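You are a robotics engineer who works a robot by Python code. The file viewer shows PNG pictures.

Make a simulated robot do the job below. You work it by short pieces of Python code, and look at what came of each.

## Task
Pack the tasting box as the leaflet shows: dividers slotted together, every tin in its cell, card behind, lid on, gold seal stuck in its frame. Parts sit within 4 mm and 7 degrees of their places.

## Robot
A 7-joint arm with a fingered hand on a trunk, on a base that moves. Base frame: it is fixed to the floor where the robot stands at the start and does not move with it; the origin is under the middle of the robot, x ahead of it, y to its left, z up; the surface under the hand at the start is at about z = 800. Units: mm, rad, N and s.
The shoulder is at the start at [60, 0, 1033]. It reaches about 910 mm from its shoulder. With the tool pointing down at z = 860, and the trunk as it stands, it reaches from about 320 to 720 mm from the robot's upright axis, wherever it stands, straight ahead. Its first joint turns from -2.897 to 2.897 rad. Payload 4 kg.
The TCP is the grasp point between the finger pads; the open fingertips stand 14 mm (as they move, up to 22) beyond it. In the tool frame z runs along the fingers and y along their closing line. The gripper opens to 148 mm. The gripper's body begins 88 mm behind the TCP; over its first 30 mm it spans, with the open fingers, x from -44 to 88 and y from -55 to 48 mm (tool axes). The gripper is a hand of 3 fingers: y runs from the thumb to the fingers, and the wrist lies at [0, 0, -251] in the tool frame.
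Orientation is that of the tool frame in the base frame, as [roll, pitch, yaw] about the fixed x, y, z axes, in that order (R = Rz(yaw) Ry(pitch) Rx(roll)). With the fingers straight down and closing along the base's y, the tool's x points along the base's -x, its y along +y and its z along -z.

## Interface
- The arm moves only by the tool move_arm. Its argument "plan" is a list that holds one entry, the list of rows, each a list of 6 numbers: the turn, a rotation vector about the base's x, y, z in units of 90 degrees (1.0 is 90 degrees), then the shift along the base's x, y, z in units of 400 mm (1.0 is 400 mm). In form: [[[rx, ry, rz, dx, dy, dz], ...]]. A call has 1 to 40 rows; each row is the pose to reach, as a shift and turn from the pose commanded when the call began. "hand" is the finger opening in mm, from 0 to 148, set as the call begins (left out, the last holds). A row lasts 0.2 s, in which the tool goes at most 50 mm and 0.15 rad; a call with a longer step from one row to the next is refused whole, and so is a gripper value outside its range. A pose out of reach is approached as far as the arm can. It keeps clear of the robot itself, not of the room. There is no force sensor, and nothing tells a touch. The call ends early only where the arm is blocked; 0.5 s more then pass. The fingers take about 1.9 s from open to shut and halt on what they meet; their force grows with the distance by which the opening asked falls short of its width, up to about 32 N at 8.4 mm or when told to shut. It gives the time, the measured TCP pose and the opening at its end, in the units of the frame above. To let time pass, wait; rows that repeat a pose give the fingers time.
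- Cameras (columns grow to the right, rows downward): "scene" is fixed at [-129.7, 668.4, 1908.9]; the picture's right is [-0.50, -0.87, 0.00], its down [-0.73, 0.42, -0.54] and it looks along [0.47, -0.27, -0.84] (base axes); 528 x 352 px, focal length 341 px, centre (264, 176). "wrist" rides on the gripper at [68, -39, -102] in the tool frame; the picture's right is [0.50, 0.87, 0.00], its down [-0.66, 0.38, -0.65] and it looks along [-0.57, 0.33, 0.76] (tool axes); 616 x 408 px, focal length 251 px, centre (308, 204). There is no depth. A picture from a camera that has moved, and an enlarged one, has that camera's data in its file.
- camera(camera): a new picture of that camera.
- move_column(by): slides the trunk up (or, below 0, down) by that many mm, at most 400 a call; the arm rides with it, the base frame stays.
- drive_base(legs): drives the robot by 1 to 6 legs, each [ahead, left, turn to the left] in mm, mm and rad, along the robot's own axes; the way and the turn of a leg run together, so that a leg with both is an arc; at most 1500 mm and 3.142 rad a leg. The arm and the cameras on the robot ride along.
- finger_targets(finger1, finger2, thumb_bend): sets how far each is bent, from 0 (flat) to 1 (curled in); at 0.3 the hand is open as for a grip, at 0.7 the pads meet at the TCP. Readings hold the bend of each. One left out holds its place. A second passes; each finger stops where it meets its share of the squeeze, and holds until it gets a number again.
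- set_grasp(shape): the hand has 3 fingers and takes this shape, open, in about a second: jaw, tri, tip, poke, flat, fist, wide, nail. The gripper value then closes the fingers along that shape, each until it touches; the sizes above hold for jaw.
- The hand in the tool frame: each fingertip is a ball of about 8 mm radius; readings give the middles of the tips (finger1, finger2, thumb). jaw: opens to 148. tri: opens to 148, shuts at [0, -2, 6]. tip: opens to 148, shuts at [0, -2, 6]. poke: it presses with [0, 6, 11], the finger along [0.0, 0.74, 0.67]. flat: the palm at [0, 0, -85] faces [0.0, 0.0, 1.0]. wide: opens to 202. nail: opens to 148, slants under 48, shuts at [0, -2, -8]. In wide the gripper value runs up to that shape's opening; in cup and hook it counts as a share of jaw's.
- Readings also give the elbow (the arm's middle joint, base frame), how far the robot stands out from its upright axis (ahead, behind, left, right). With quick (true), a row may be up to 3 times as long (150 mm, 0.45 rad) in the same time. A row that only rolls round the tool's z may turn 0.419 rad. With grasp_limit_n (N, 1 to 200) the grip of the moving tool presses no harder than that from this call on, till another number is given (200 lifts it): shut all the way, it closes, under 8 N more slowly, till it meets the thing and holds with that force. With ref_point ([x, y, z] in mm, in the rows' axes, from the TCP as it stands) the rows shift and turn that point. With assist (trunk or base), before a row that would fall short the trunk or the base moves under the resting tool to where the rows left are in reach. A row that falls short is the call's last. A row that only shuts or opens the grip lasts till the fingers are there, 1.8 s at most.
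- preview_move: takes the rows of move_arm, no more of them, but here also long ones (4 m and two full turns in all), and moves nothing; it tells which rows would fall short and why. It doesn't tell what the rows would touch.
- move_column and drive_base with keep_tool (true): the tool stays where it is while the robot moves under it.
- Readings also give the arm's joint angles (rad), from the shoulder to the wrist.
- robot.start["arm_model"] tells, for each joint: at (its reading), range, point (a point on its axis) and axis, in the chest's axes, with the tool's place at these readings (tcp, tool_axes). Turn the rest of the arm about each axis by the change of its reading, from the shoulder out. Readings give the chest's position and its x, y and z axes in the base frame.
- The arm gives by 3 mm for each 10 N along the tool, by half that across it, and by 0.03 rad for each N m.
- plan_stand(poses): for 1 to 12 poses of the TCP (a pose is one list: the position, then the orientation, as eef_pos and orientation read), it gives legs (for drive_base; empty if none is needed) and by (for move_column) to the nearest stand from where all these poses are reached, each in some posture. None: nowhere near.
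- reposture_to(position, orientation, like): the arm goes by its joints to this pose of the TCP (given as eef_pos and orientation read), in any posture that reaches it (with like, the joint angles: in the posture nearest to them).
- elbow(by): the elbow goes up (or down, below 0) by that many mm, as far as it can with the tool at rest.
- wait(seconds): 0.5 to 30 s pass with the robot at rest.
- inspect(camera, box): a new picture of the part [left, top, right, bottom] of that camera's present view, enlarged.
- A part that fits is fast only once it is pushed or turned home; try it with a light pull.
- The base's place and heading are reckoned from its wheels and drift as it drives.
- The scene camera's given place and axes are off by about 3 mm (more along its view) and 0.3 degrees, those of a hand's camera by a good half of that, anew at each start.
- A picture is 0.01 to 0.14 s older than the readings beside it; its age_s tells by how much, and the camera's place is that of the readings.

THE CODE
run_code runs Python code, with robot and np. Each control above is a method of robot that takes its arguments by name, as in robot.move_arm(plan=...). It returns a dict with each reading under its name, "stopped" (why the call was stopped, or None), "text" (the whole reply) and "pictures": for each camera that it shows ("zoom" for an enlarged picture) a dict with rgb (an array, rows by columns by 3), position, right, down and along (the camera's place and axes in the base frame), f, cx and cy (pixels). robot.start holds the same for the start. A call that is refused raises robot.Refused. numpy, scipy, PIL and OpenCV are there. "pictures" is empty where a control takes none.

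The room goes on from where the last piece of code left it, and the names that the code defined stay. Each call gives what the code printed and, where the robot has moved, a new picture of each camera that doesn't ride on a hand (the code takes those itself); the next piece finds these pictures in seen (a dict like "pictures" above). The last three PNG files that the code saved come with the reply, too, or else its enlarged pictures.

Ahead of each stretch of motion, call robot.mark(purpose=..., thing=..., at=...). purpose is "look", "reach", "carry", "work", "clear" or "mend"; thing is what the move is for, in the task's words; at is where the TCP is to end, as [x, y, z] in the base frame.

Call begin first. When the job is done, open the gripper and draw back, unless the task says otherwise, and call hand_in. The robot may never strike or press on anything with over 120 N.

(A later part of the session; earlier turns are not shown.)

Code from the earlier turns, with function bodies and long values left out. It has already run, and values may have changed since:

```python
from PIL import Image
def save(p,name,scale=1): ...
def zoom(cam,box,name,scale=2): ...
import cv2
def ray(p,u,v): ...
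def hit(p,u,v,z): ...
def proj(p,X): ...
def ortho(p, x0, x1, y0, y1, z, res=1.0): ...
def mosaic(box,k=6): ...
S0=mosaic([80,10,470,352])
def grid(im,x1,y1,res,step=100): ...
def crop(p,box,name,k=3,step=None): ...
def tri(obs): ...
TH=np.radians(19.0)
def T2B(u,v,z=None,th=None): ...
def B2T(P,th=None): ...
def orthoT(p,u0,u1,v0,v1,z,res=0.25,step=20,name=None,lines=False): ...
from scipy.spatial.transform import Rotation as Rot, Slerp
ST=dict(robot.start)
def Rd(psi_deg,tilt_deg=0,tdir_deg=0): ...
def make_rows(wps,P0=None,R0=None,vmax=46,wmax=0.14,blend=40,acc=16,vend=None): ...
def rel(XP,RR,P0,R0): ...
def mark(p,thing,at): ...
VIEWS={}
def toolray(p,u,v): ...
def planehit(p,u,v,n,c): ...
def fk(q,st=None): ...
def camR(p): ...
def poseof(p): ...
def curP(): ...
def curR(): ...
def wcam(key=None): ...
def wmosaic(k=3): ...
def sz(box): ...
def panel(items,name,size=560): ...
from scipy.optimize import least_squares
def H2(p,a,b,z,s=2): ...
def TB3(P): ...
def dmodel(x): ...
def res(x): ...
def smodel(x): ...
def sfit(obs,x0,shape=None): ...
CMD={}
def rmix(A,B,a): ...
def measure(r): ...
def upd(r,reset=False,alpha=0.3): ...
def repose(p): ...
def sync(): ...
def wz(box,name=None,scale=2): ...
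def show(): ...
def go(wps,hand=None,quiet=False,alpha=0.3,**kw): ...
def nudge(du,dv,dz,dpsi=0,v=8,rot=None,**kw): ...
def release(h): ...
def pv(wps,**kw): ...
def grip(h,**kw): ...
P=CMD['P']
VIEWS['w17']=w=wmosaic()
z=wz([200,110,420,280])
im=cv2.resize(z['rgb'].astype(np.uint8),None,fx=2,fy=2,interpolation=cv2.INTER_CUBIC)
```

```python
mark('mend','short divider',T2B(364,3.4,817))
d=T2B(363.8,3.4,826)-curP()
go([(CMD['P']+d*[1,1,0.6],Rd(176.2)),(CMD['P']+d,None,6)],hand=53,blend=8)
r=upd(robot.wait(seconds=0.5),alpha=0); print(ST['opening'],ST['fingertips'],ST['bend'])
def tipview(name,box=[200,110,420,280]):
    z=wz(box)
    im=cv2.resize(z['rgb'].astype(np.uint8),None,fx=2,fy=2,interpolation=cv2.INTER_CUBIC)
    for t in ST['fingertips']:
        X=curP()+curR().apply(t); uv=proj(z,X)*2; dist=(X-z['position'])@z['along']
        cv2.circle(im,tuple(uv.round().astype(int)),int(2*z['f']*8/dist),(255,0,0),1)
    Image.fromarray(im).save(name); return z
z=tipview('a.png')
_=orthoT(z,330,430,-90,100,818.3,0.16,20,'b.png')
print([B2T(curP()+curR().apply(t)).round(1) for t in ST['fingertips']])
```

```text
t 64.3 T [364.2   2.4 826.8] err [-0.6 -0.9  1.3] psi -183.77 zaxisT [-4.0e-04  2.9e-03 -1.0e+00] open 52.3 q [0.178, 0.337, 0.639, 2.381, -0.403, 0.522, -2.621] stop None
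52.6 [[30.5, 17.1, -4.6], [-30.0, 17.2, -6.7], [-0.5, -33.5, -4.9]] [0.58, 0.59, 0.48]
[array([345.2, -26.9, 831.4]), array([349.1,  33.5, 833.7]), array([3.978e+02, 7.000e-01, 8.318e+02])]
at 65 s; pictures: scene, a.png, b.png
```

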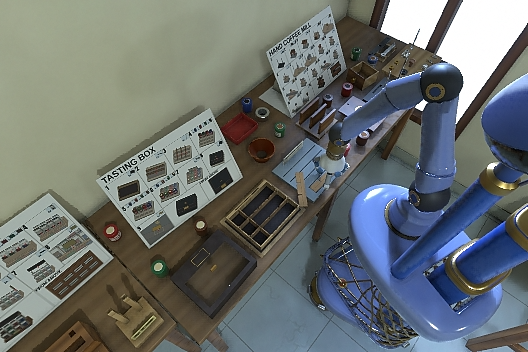

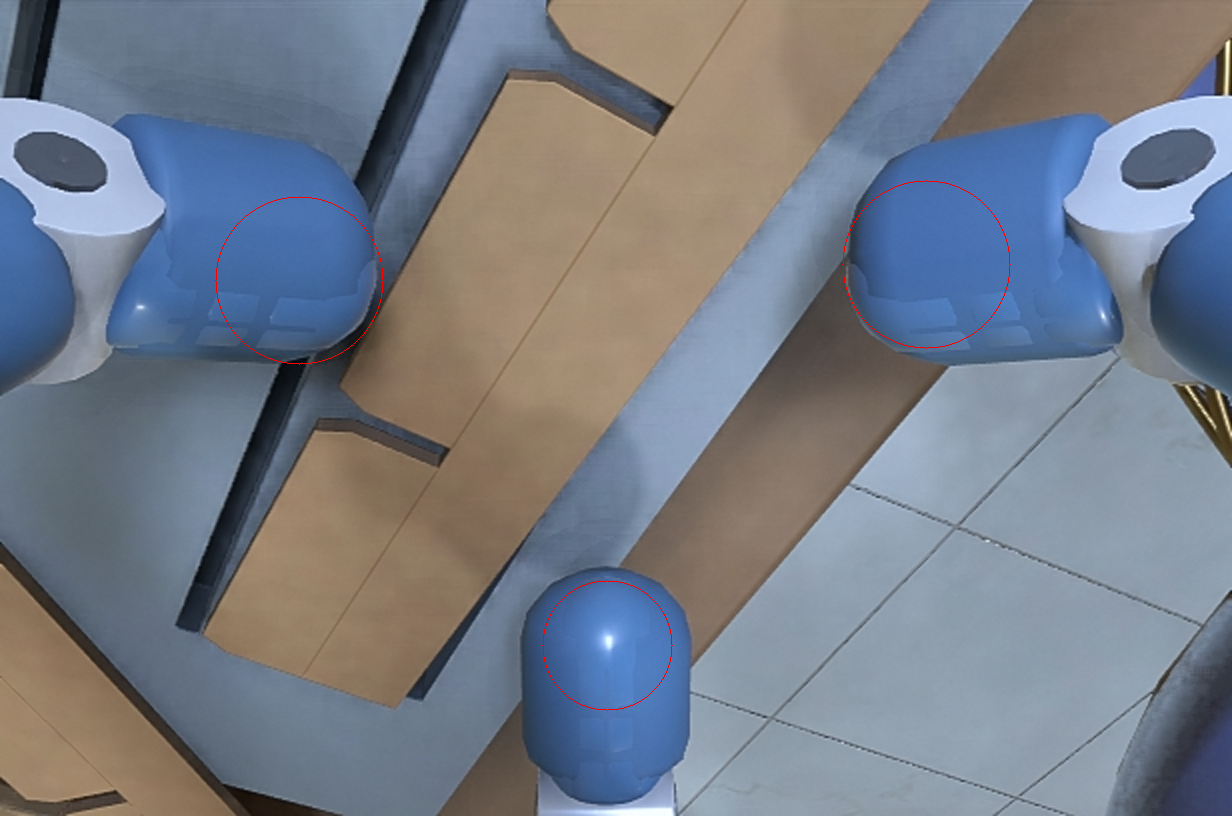

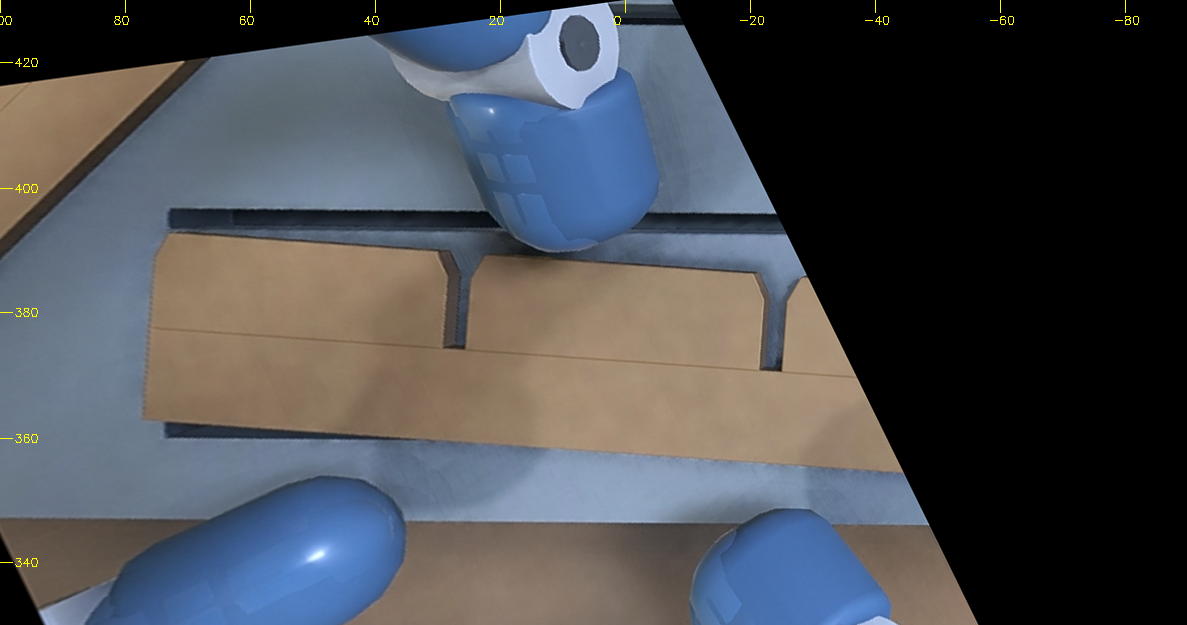

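```python
nudge(0.8,0,-7.5,v=4,alpha=0); print(ST['fingertips'],ST['bend'])
z=tipview('a.png')
print([B2T(curP()+curR().apply(t)).round(1) for t in ST['fingertips']])
_=orthoT(z,330,430,-90,100,818.3,0.16,20,'b.png')
```

```text
t 65.5 T [365.4   2.  818.5] err [ 0.2 -1.3 -0.4] psi -183.84 zaxisT [ 0.0013  0.0035 -1.    ] open 52.6 q [0.157, 0.361, 0.614, 2.381, -0.435, 0.499, -2.594] stop None
[[30.5, 17.1, -4.6], [-30.0, 17.2, -6.7], [-0.5, -33.5, -4.9]] [0.58, 0.59, 0.48]
[array([346.3, -27.3, 822.9]), array([350.3,  33. , 825.2]), array([3.989e+02, 2.000e-01, 8.234e+02])]
at 65 s; pictures: scene, a.png, b.png
```

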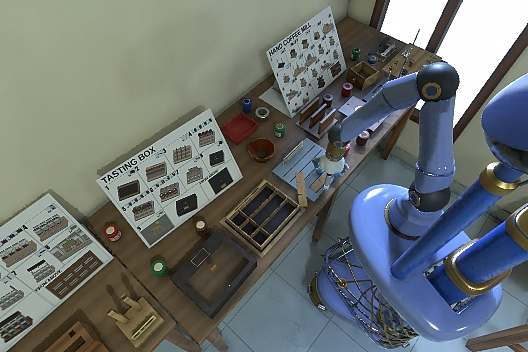

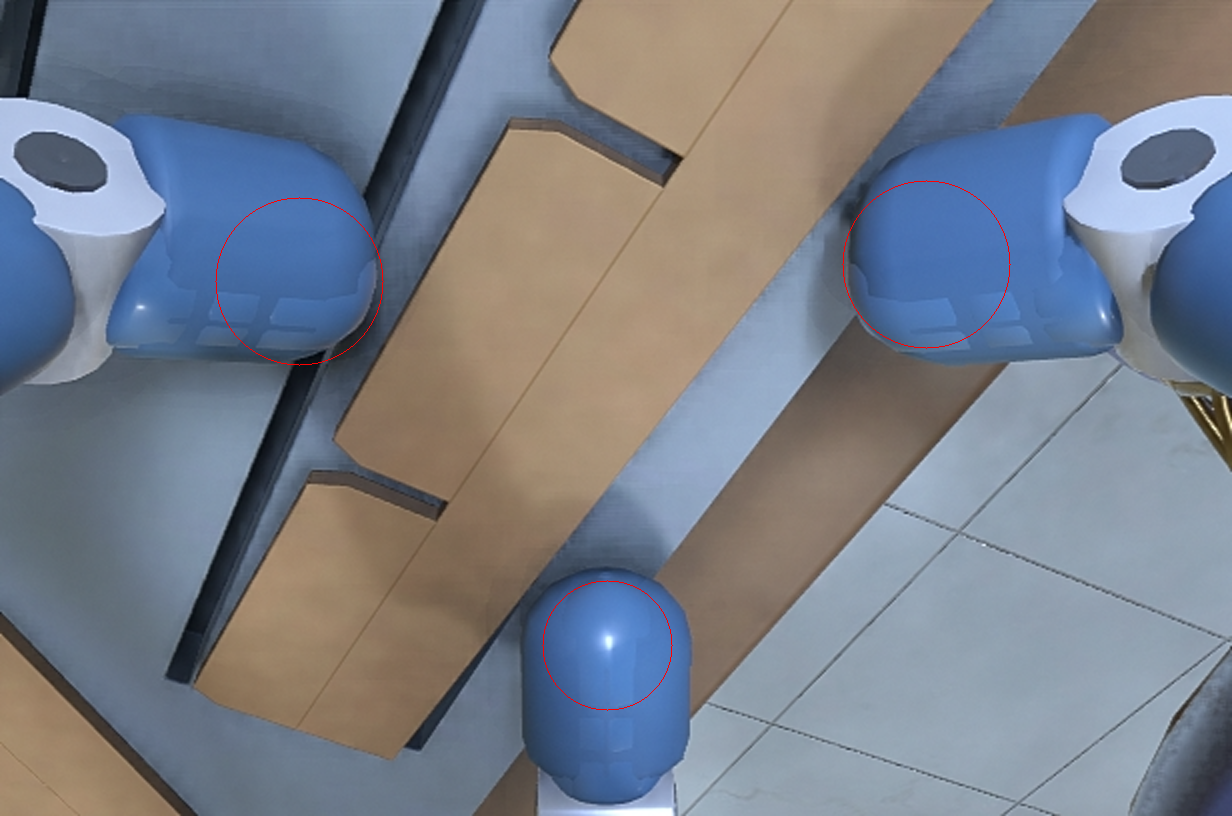

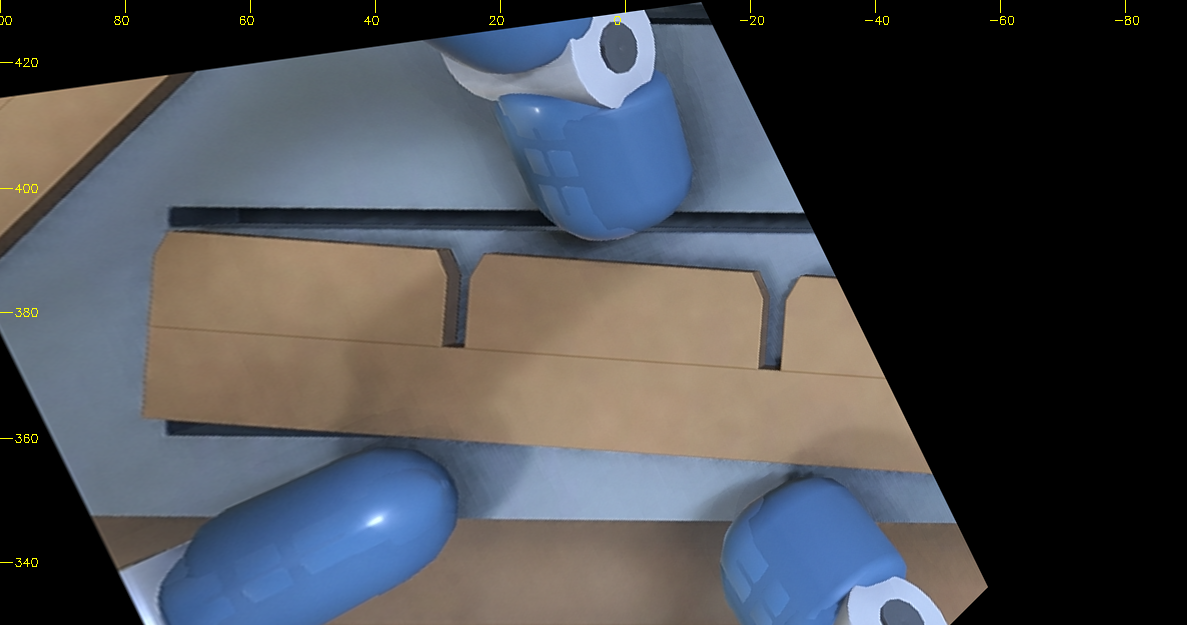

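```python
z0=z
nudge(0,0,-3,v=3,alpha=0); print(ST['fingertips'],ST['bend'])
z=tipview('a.png')
print([B2T(curP()+curR().apply(t)).round(1) for t in ST['fingertips']])
def shift(za,zb,c,h=25):
    g=lambda p:cv2.cvtColor(p['rgb'].astype(np.uint8),cv2.COLOR_RGB2GRAY).astype(np.float32)
    a,b=g(za),g(zb); x,y=c; T=a[y-h:y+h,x-h:x+h]; m=14
    x0,y0=max(x-h-m,0),max(y-h-m,0)
    R=cv2.matchTemplate(b[y0:y+h+m,x0:x+h+m],T,cv2.TM_CCOEFF_NORMED); j,i=np.unravel_index(R.argmax(),R.shape)
    def sub(l,c_,r): return 0.5*(l-r)/(l-2*c_+r)
    try: return (round(float(x0+i+sub(*R[j,i-1:i+2])-(x-h)),2),round(float(y0+j+sub(*R[j-1:j+2,i])-(y-h)),2))
    except Exception: return (x0+i-(x-h),y0+j-(y-h))
print('thumb',shift(z0,z,(45,85)),'f1',shift(z0,z,(570,85)),'f2',shift(z0,z,(303,365)),'plate',shift(z0,z,(330,85)))
```

```text
t 66.1 T [365.7   2.4 816.6] err [ 0.5 -0.7  1.2] psi -183.63 zaxisT [ 0.002   0.0022 -1.    ] open 52.6 q [0.147, 0.365, 0.606, 2.382, -0.445, 0.492, -2.581] stop None
[[30.1, 17.1, -5.4], [-30.0, 17.2, -6.7], [-0.9, -33.9, -6.1]] [0.58, 0.59, 0.47]
[array([346.7, -26.6, 821.9]), array([350.4,  33.4, 823.3]), array([399.5,   1.1, 822.7])]
thumb (-1.12, 0.08) f1 (1.08, -1.21) f2 (-0.08, -0.02) plate (0.64, 2.27)
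at 66 s; pictures: scene, a.png
```

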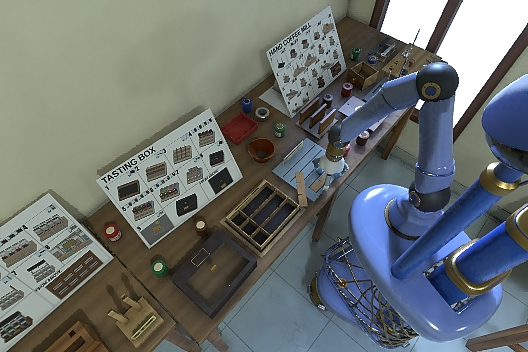

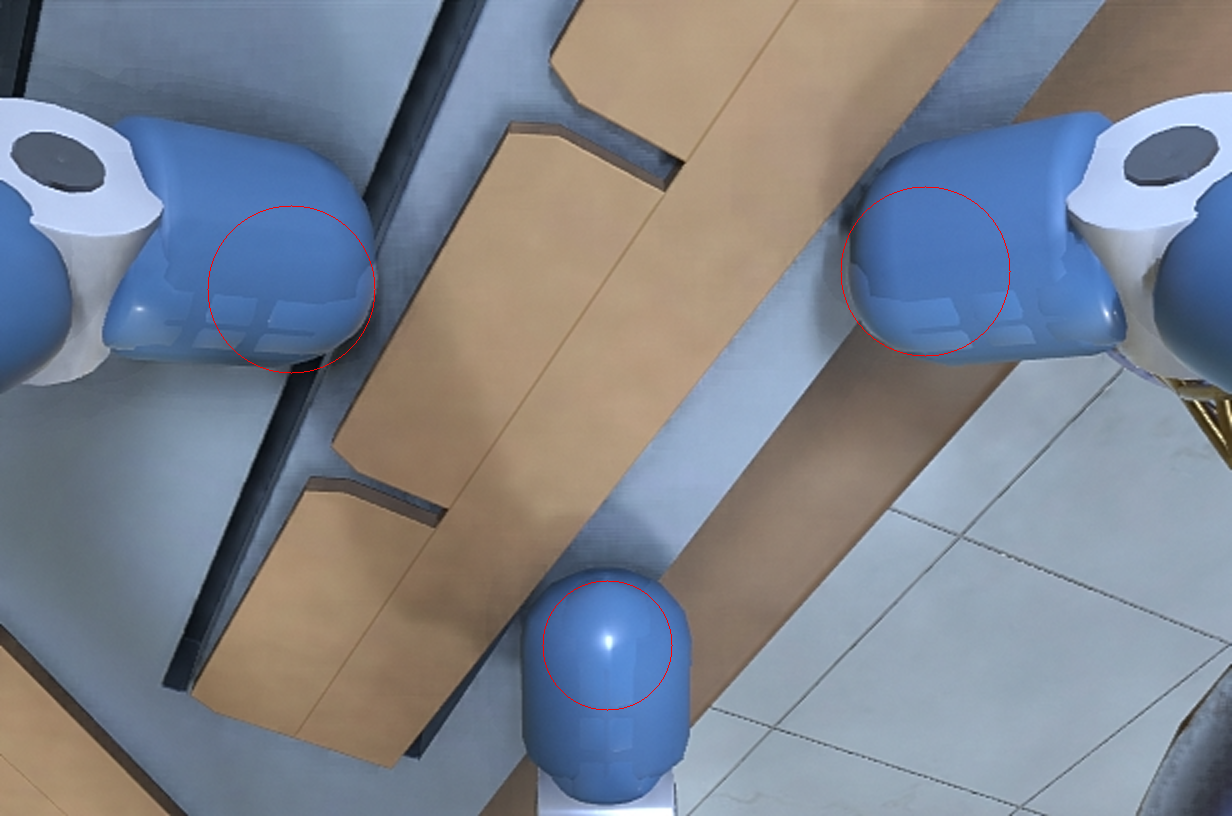

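```python
def rows_raw(shifts,**kw):
    rows=[[0,0,0]+list(T2B(*s)/400) for s in shifts]
    r=robot.move_arm(plan=[rows],**kw); CMD['P']=CMD['P']+T2B(*shifts[-1]); return upd(r,alpha=0)
rows_raw([(0,0,-1),(0,0,-2),(0,0,-2),(0,0,-2),(0,0,-2),(0,0,-2)],hand=0,grasp_limit_n=5); show(); print(ST['fingertips'],ST['bend'])
z=tipview('a.png')
_=orthoT(z,330,430,-90,100,818.3,0.16,20,'b.png')
```

```text
t 67.7 T [365.5   2.7 814.3] err [ 0.3 -0.2  0.8] psi -183.65 zaxisT [ 0.0029  0.0021 -1.    ] open 33.8 q [0.141, 0.372, 0.6, 2.386, -0.454, 0.485, -2.574] stop None
[[13.4, 9.4, -7.0], [-16.1, 9.2, -8.7], [0.1, -32.7, -6.7]] [0.71, 0.7, 0.49]
at 68 s; pictures: scene, a.png, b.png
```

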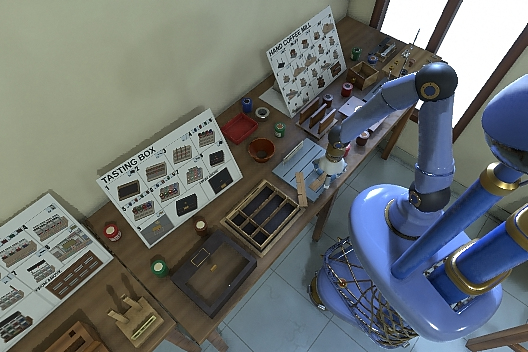

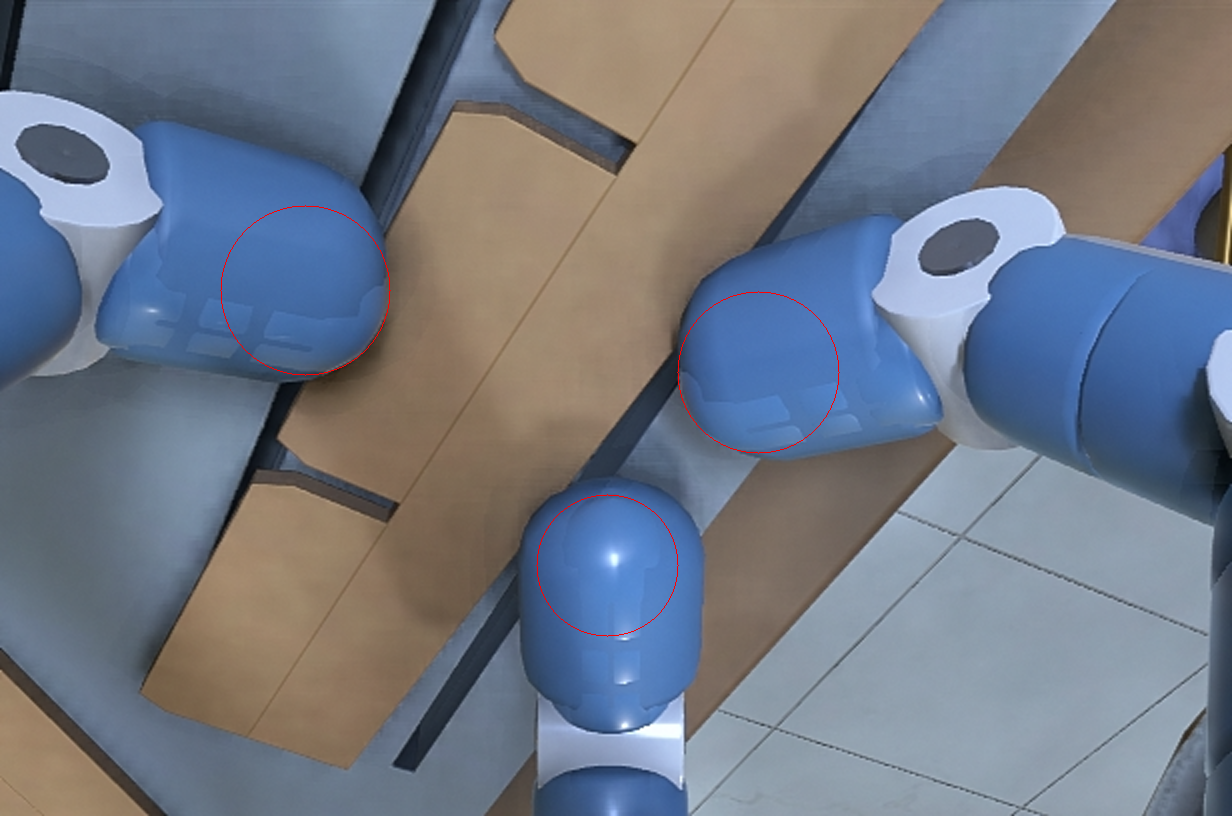

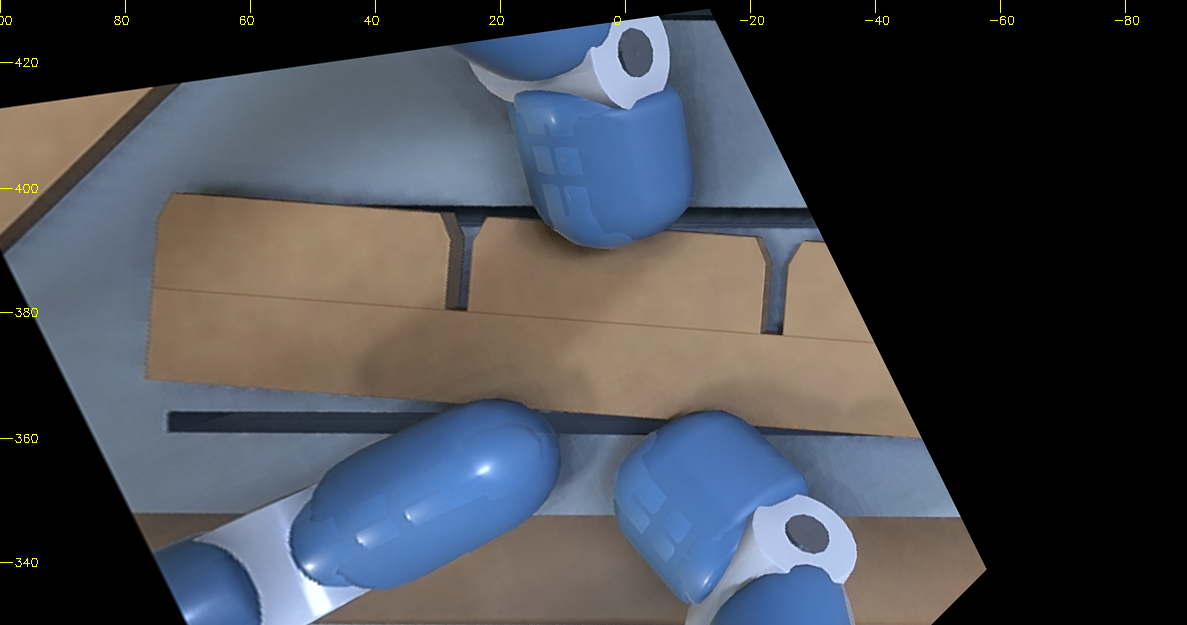

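```python
r=upd(robot.wait(seconds=0.6),alpha=0); print(ST['time'],ST['opening'],ST['fingertips'],ST['bend'])
z=tipview('a.png')
rows_raw([(0,0,2),(0,0,4),(0,0,7),(0,0,10)]); show(); print(ST['fingertips'],ST['bend'])
z=tipview('b.png')
w=wmosaic(); save(w,'c.png',0.6)
```

```text
68.3 31.4 [[9.2, 7.1, -6.9], [-15.5, 9.4, -8.1], [-0.6, -33.5, -7.2]] [0.73, 0.7, 0.48]
t 69.4 T [365.6   2.9 823.9] err [ 0.4 -0.   0.2] psi -183.70 zaxisT [ 0.0018  0.003  -1.    ] open 30.0 q [0.173, 0.346, 0.632, 2.381, -0.415, 0.515, -2.608] stop None
[[5.1, 7.6, -9.2], [-12.6, 7.2, -10.5], [-0.3, -32.6, -6.1]] [0.75, 0.73, 0.48]
at 69 s; pictures: scene, a.png, b.png, c.png
```

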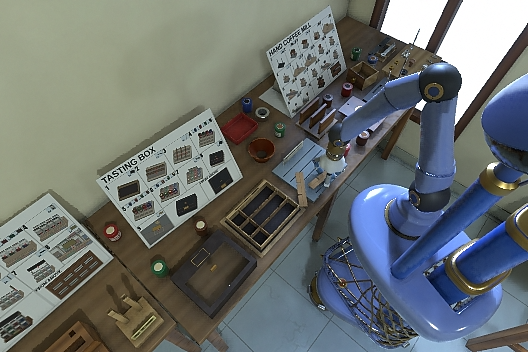

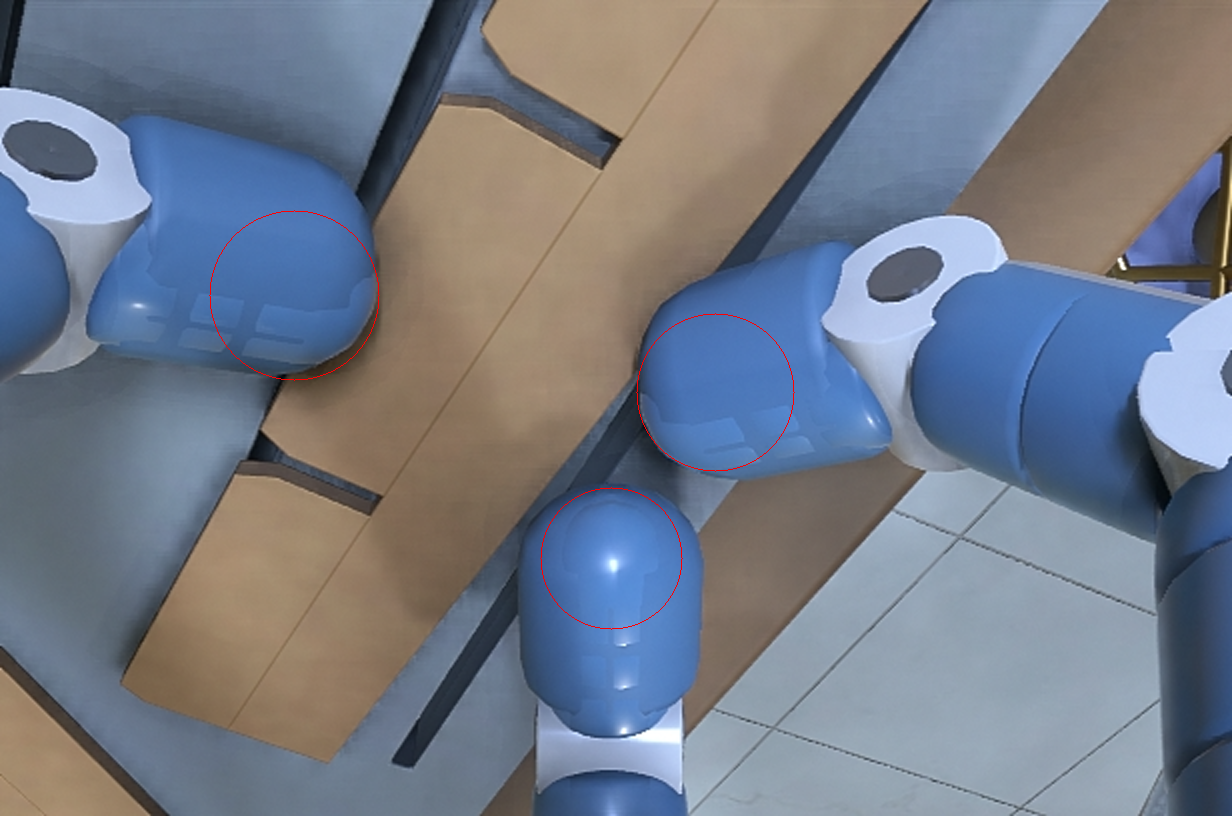

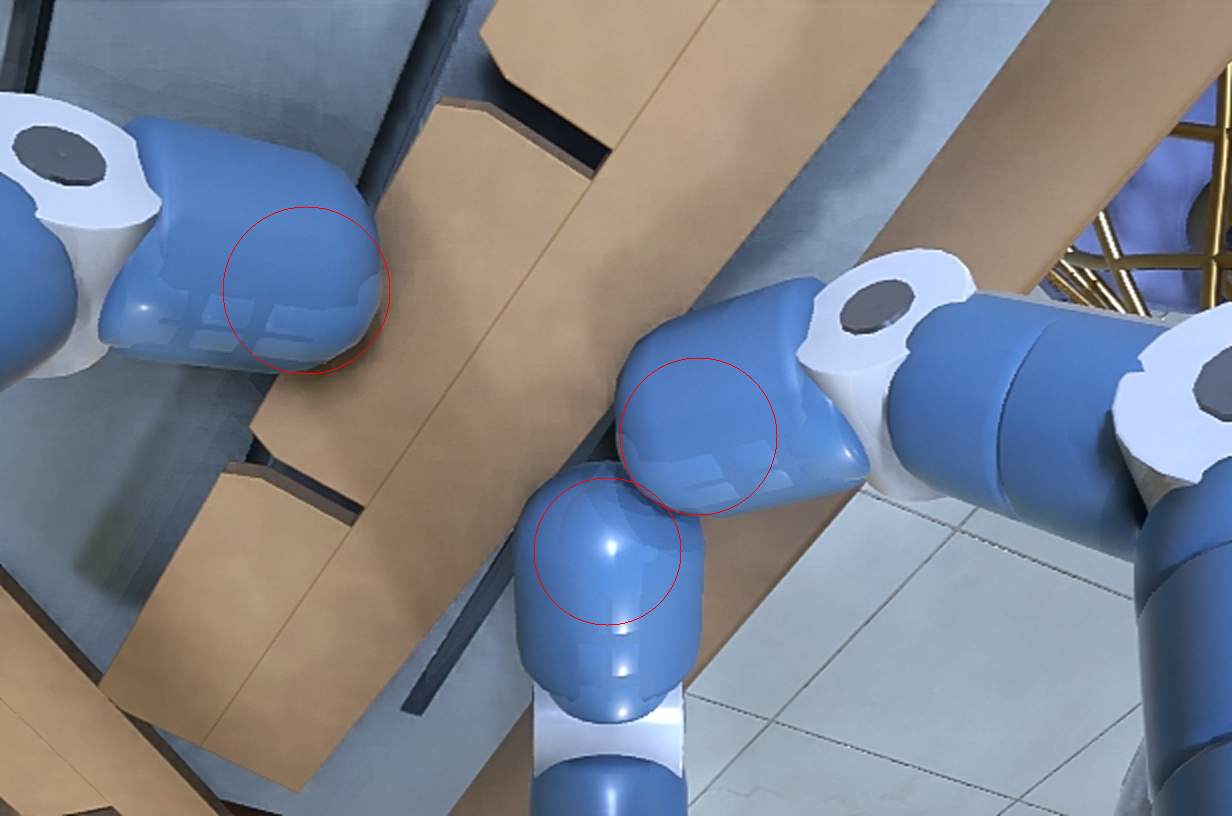

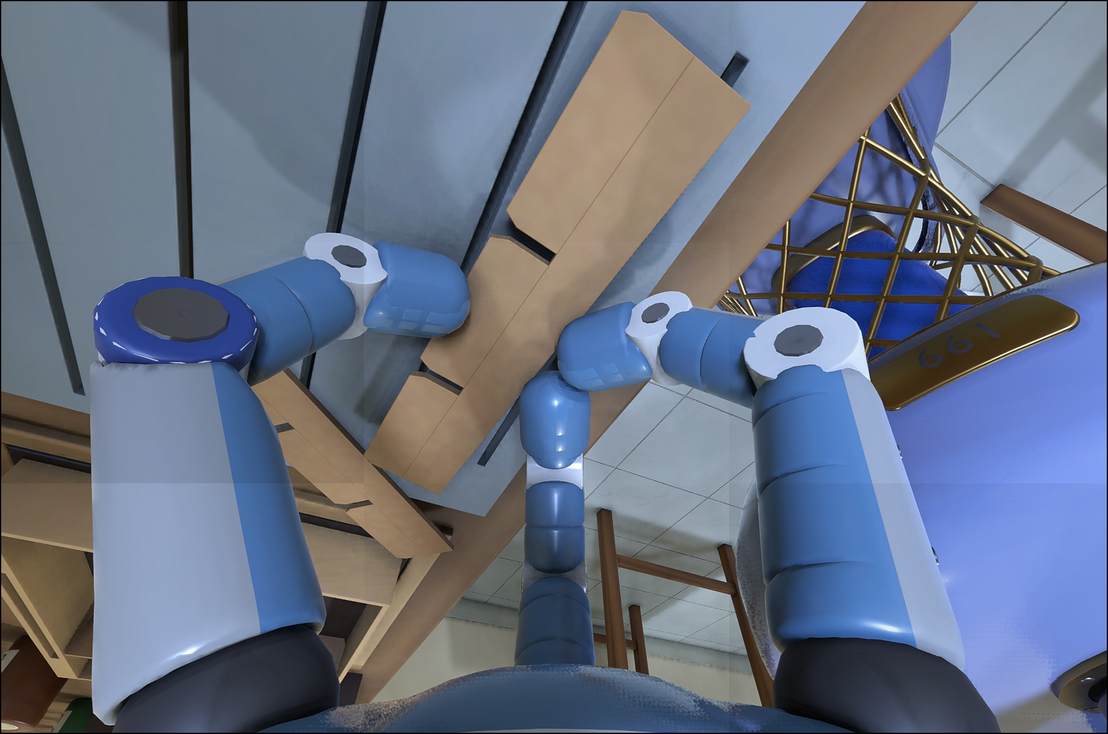

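```python
z0=z
r=upd(robot.wait(seconds=1.5),alpha=0); print(ST['time'],ST['opening'],ST['fingertips'],ST['bend'])
z=tipview('a.png')
w=wmosaic(); _=orthoT(w,330,430,-90,100,curP()[2]+3,0.16,20,'b.png')
zoom('scene',[290,145,360,205],'c.png')
```

```text
70.9 30.0 [[5.1, 7.6, -9.2], [-12.6, 7.2, -10.5], [-0.3, -32.6, -6.1]] [0.75, 0.73, 0.48]
at 71 s; pictures: scene, a.png, b.png, c.png
```

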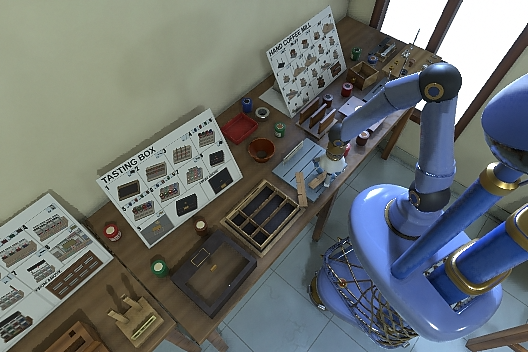

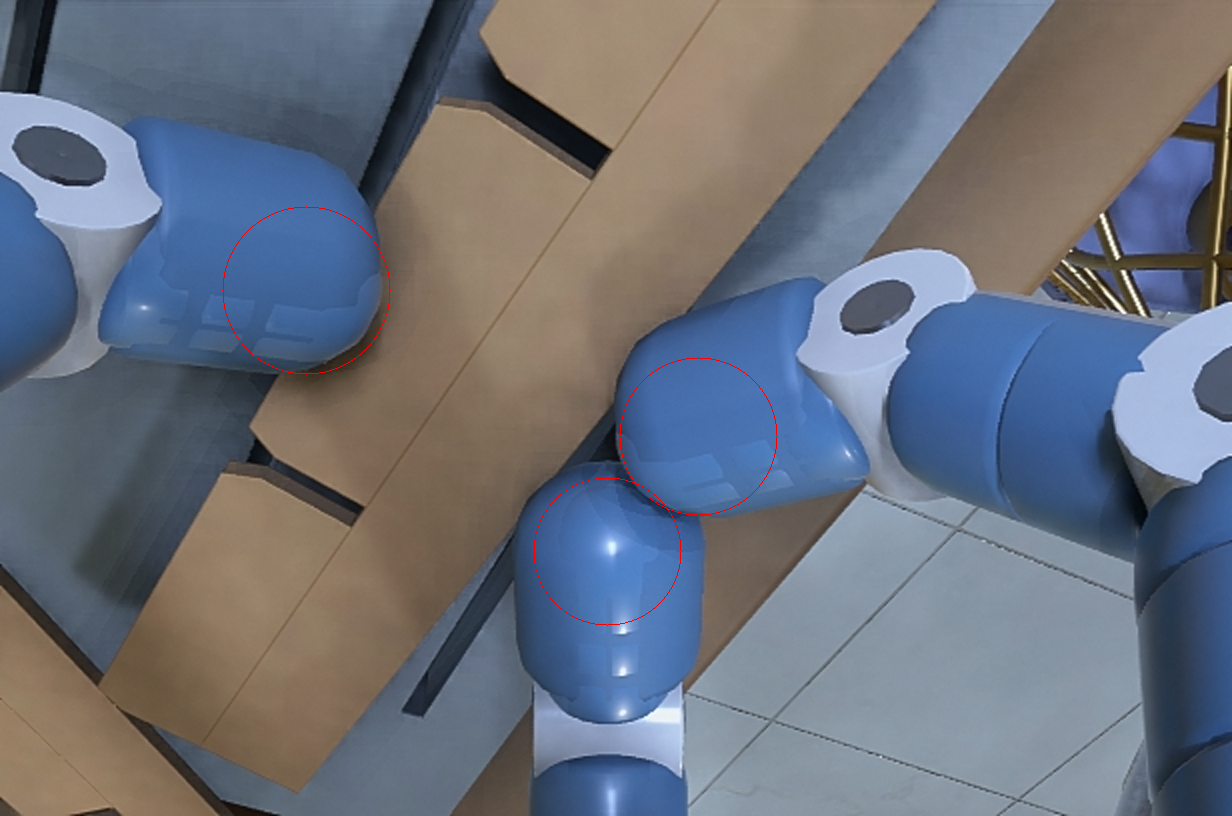

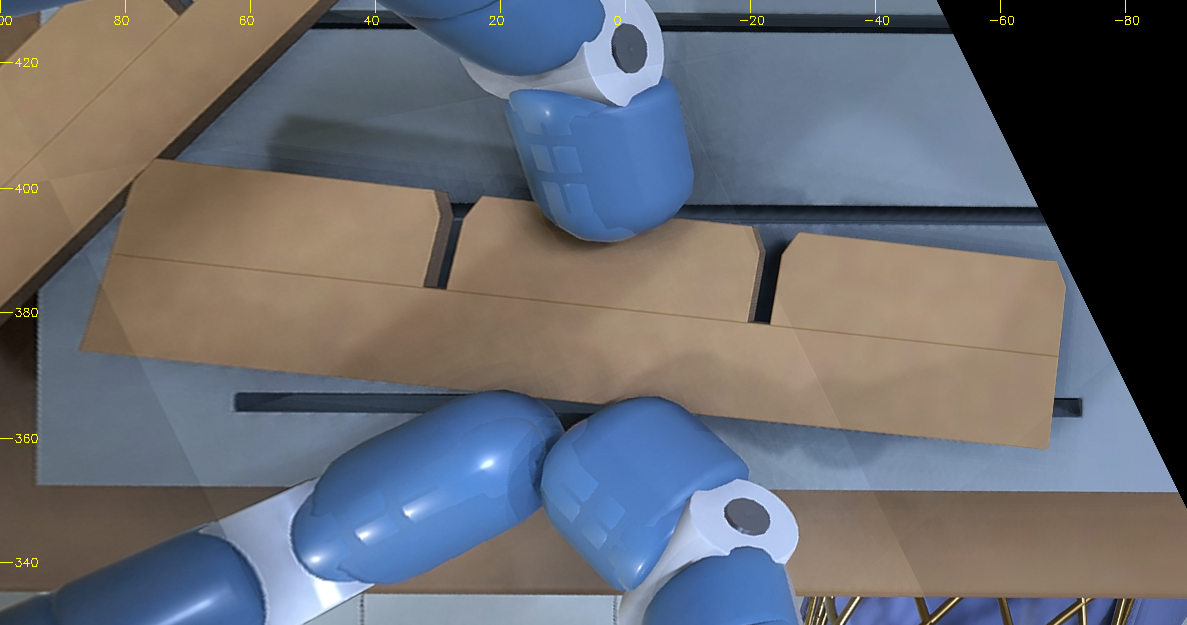

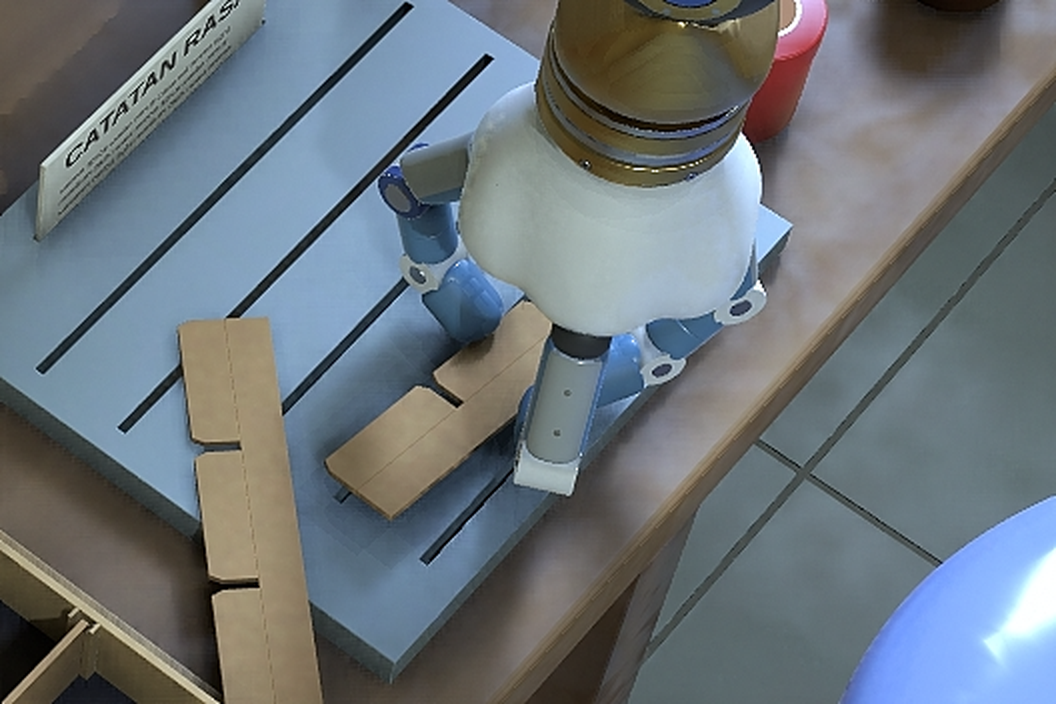

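```python
LS,HS=147.7,30.0
# flat model: a = across (solid edge -15, slotted edge +15), b = along; upper face
def planefit(p,zo,pairs,x0):
    uv=[proj(p,T2B(u,v,zo)) for (u,v),_ in pairs]; M=np.array([[a,b,0] for _,(a,b) in pairs],float)
    def res(x): return (proj(p,TB3(Rot.from_rotvec(x[3:]).apply(M)+x[:3]))-np.array(uv)).ravel()*130/p['f']
    s=least_squares(res,x0); print('fit',s.x[:3].round(1),np.degrees(s.x[3:]).round(1),'res mm',np.abs(s.fun).max().round(2))
    return TB3(s.x[:3]),Rot.from_rotvec([0,0,TH])*Rot.from_rotvec(s.x[3:])
Cp,Rp=planefit(w,curP()[2]+3,[((374,87.3),(-15,LS/2)),((358.4,-67.7),(-15,-LS/2)),((389.3,81.5),(0,LS/2)),((373.2,-69.1),(0,-LS/2)),((383.9,30.4),(0,25.4)),((378.3,-21.6),(0,-25.4)),((404.6,74.8),(15,LS/2-2)),((388.2,-69.1),(15,-LS/2+2))],[381,4,828,0,0,-0.1])
Ctool=curR().inv().apply(Cp-curP()); Rtool=curR().inv()*Rp; print(Ctool.round(1))
def findtin(p,u,v,z=851.5,name=None,R0=12.6,hw=30):
    """centre of the white ring on a tin's top, in the table frame; gives u,v,radius,fit"""
    res=0.2
    im=orthoT(p,u-hw,u+hw,v-hw,v+hw,z,res,None).astype(np.float32)
    g=cv2.GaussianBlur(im,(0,0),1.0); n=im.shape[0]
    gx=cv2.Sobel(g,cv2.CV_32F,1,0); gy=cv2.Sobel(g,cv2.CV_32F,0,1)
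    mn=g.min(2); mx=cv2.Sobel(mn,cv2.CV_32F,1,0); my=cv2.Sobel(mn,cv2.CV_32F,0,1)
    best=None; ang=np.linspace(0,2*np.pi,72,endpoint=False); ca,sa=np.cos(ang),np.sin(ang)
    mag=np.hypot(mx,my)+8
    nx,ny=mx/mag,my/mag
    for R in np.arange(12.2,14.6,0.2)/res:
        k=int(R)+2; Kx=np.zeros((2*k+1,2*k+1),np.float32); Ky=Kx.copy()
        for c,s in zip(ca,sa): Kx[int(round(k+R*s)),int(round(k+R*c))]-=c; Ky[int(round(k+R*s)),int(round(k+R*c))]-=s
        A=(cv2.filter2D(nx,-1,Kx,borderType=cv2.BORDER_CONSTANT)+cv2.filter2D(ny,-1,Ky,borderType=cv2.BORDER_CONSTANT))/72
        j,i=np.unravel_index(A.argmax(),A.shape)
        if best is None or A[j,i]>best[0]: best=(A[j,i],i,j,R)
    sc,i,j,R=best; c=np.array([i,j],float)
    for it in range(3):
        rr=np.arange(R-4,R+4,0.25); X=(c[0]+rr[None]*ca[:,None]).astype(np.float32); Y=(c[1]+rr[None]*sa[:,None]).astype(np.float32)
        D=-(cv2.remap(mx,X,Y,cv2.INTER_LINEAR)*ca[:,None]+cv2.remap(my,X,Y,cv2.INTER_LINEAR)*sa[:,None])
        kk=D.argmax(1); ok=D.max(1)>0.25*np.percentile(D.max(1),80); P=np.c_[c[0]+rr[kk]*ca,c[1]+rr[kk]*sa][ok]
        s=least_squares(lambda x:np.hypot(*(P-x[:2]).T)-x[2],[*c,R],loss='soft_l1',f_scale=0.7); c=s.x[:2]; R=s.x[2]
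    out=im.astype(np.uint8); cv2.circle(out,tuple((c*16).round().astype(int)),int(R*16),(255,0,255),1,cv2.LINE_AA,4); cv2.circle(out,tuple((c*16).round().astype(int)),int(22/res*16),(255,255,0),1,cv2.LINE_AA,4)
    if name: Image.fromarray(out).save(name)
    findtin.im=out
    return np.array([u+hw-(c[1]+0.5)*res,v+hw-(c[0]+0.5)*res,R*res,sc])
TINS=dict(dark_blue=(847,-72),dark_green=(680,-671),dark_red=(574,-435),dark_brown=(600,-322),med_blue=(589,-670),med_green=(649,-57),med_red=(397,-148),med_brown=(370,-245),light_blue=(446,-230),light_brown=(574,454),light_green=(567,640),light_red=(785,667))
ims=[]
for k,(u,v) in TINS.items():
    f=findtin(S0,u,v,851.5); print(k,f.round(2)); TINS[k]=f[:2]; ims.append(findtin.im)
Image.fromarray(np.vstack([np.hstack(ims[i:i+4]) for i in(0,4,8)])).save('a.png')
for key in('w7','w11','w15'):
    for z in(850,851.5,853): print(key,z,findtin(VIEWS[key],*TINS['med_red'],z).round(2))
```

```text
fit [381.2   4.  826.9] [ 2.8  7.7 -6.6] res mm 0.43
[ -2.1 -15.3  -3. ]
dark_blue [845.53 -71.39  13.44   0.96]
dark_green [ 678.95 -671.22   13.42    0.93]
dark_red [ 573.05 -434.35   13.27    0.92]
dark_brown [ 599.61 -321.73   13.25    0.93]
med_blue [ 588.56 -669.56   13.45    0.91]
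med_green [648.9  -56.71  13.44   0.97]
med_red [ 395.98 -148.21   13.46    0.84]
med_brown [ 370.2  -245.58   13.33    0.9 ]
light_blue [ 444.68 -230.19   13.32    0.9 ]
light_brown [572.97 453.99  13.5    0.97]
light_green [566.98 640.13  13.47   0.97]
light_red [784.85 666.58  13.49   0.97]
w7 850 [ 393.23 -152.01   13.75    0.97]
w7 851.5 [ 394.19 -148.64   13.56    0.97]
w7 853 [ 395.13 -145.28   13.38    0.97]
w11 850 [ 394.59 -152.02   13.68    0.93]
w11 851.5 [ 393.61 -148.93   13.49    0.93]
w11 853 [ 392.62 -145.88   13.3     0.93]
w15 850 [ 3.9231e+02 -1.5203e+02  2.4150e+01  1.6000e-01]
w15 851.5 [ 4.3157e+02 -1.4360e+02  1.9990e+01  1.6000e-01]
w15 853 [ 4.2754e+02 -1.3708e+02  1.7040e+01  1.6000e-01]
at 71 s; pictures: a.png
```

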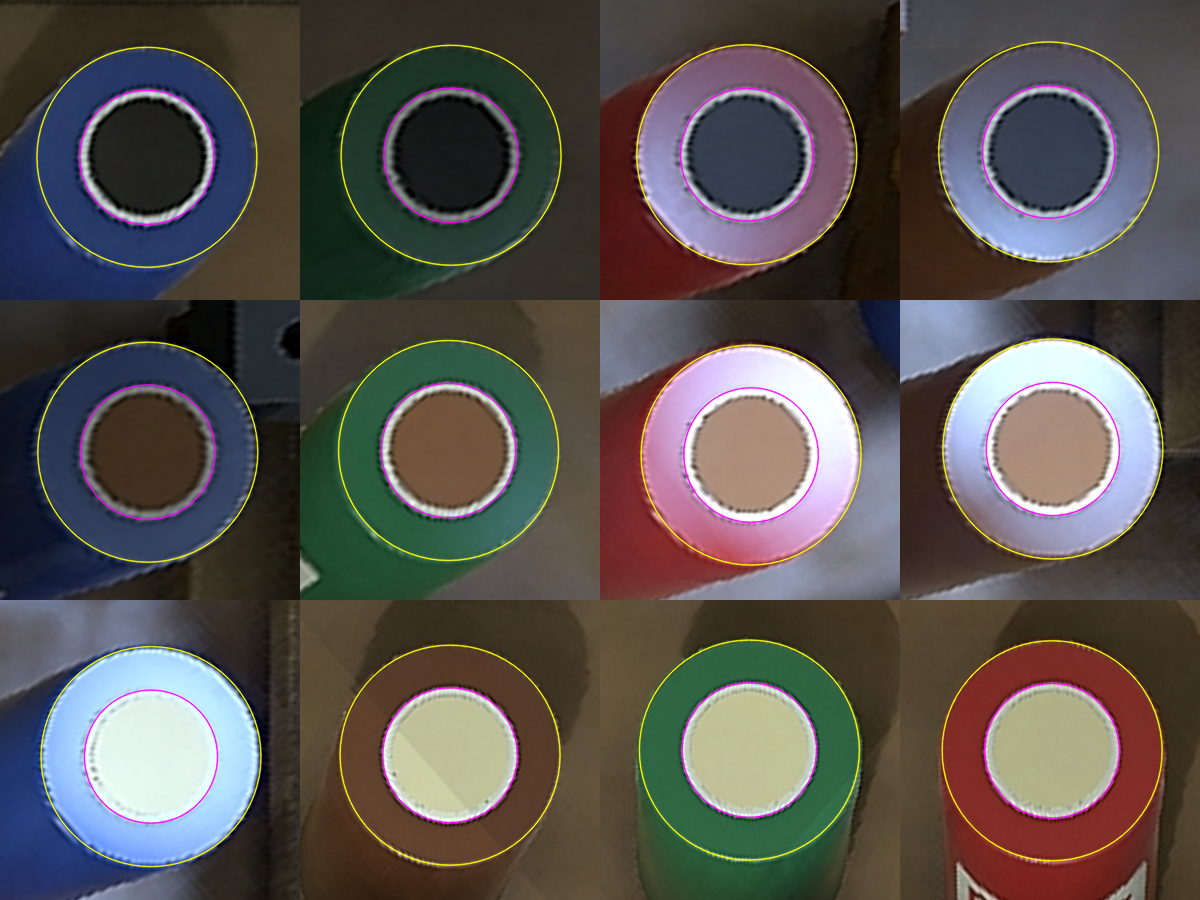

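```python
Rpt=Rot.from_rotvec([0,0,TH-np.pi/2]); Rh=Rpt*Rtool.inv(); Ph=T2B(401,-144,859)-Rh.apply(Ctool)
print(B2T(Ph).round(1),B2T(Rh.as_matrix().T).round(2))
mark('mend','short divider',Ph)
P=CMD['P']
go([(P+[0,0,16],None,8),(P+[0,0,54],None,16),(Ph+[0,0,22],Rh,22),(Ph,None,8)],blend=[5,15,12],acc=6,wmax=0.1)
print(ST['fingertips'])
VIEWS['w18']=w=wmosaic(); save(w,'a.png',0.7)
_=orthoT(w,310,490,-200,-100,852,0.2,20,'b.png')
zoom('scene',[310,115,380,185],'c.png')
```

```text
[ 398.  -129.3  854. ] [[-1.   -0.05  0.04]
 [-0.05  0.99 -0.14]
 [-0.04 -0.14 -0.99]]
t 76.7 T [ 397.9 -129.2  854.5] err [-0.   0.2  0.6] psi 93.04 zaxisT [-0.0413 -0.1404 -0.9892] open 30.0 q [0.166, 0.333, 0.326, 2.189, -0.398, 0.691, -1.491] stop None
[[5.1, 7.6, -9.2], [-12.6, 7.2, -10.5], [-0.3, -32.6, -6.1]]
at 77 s; pictures: scene, a.png, b.png, c.png
```

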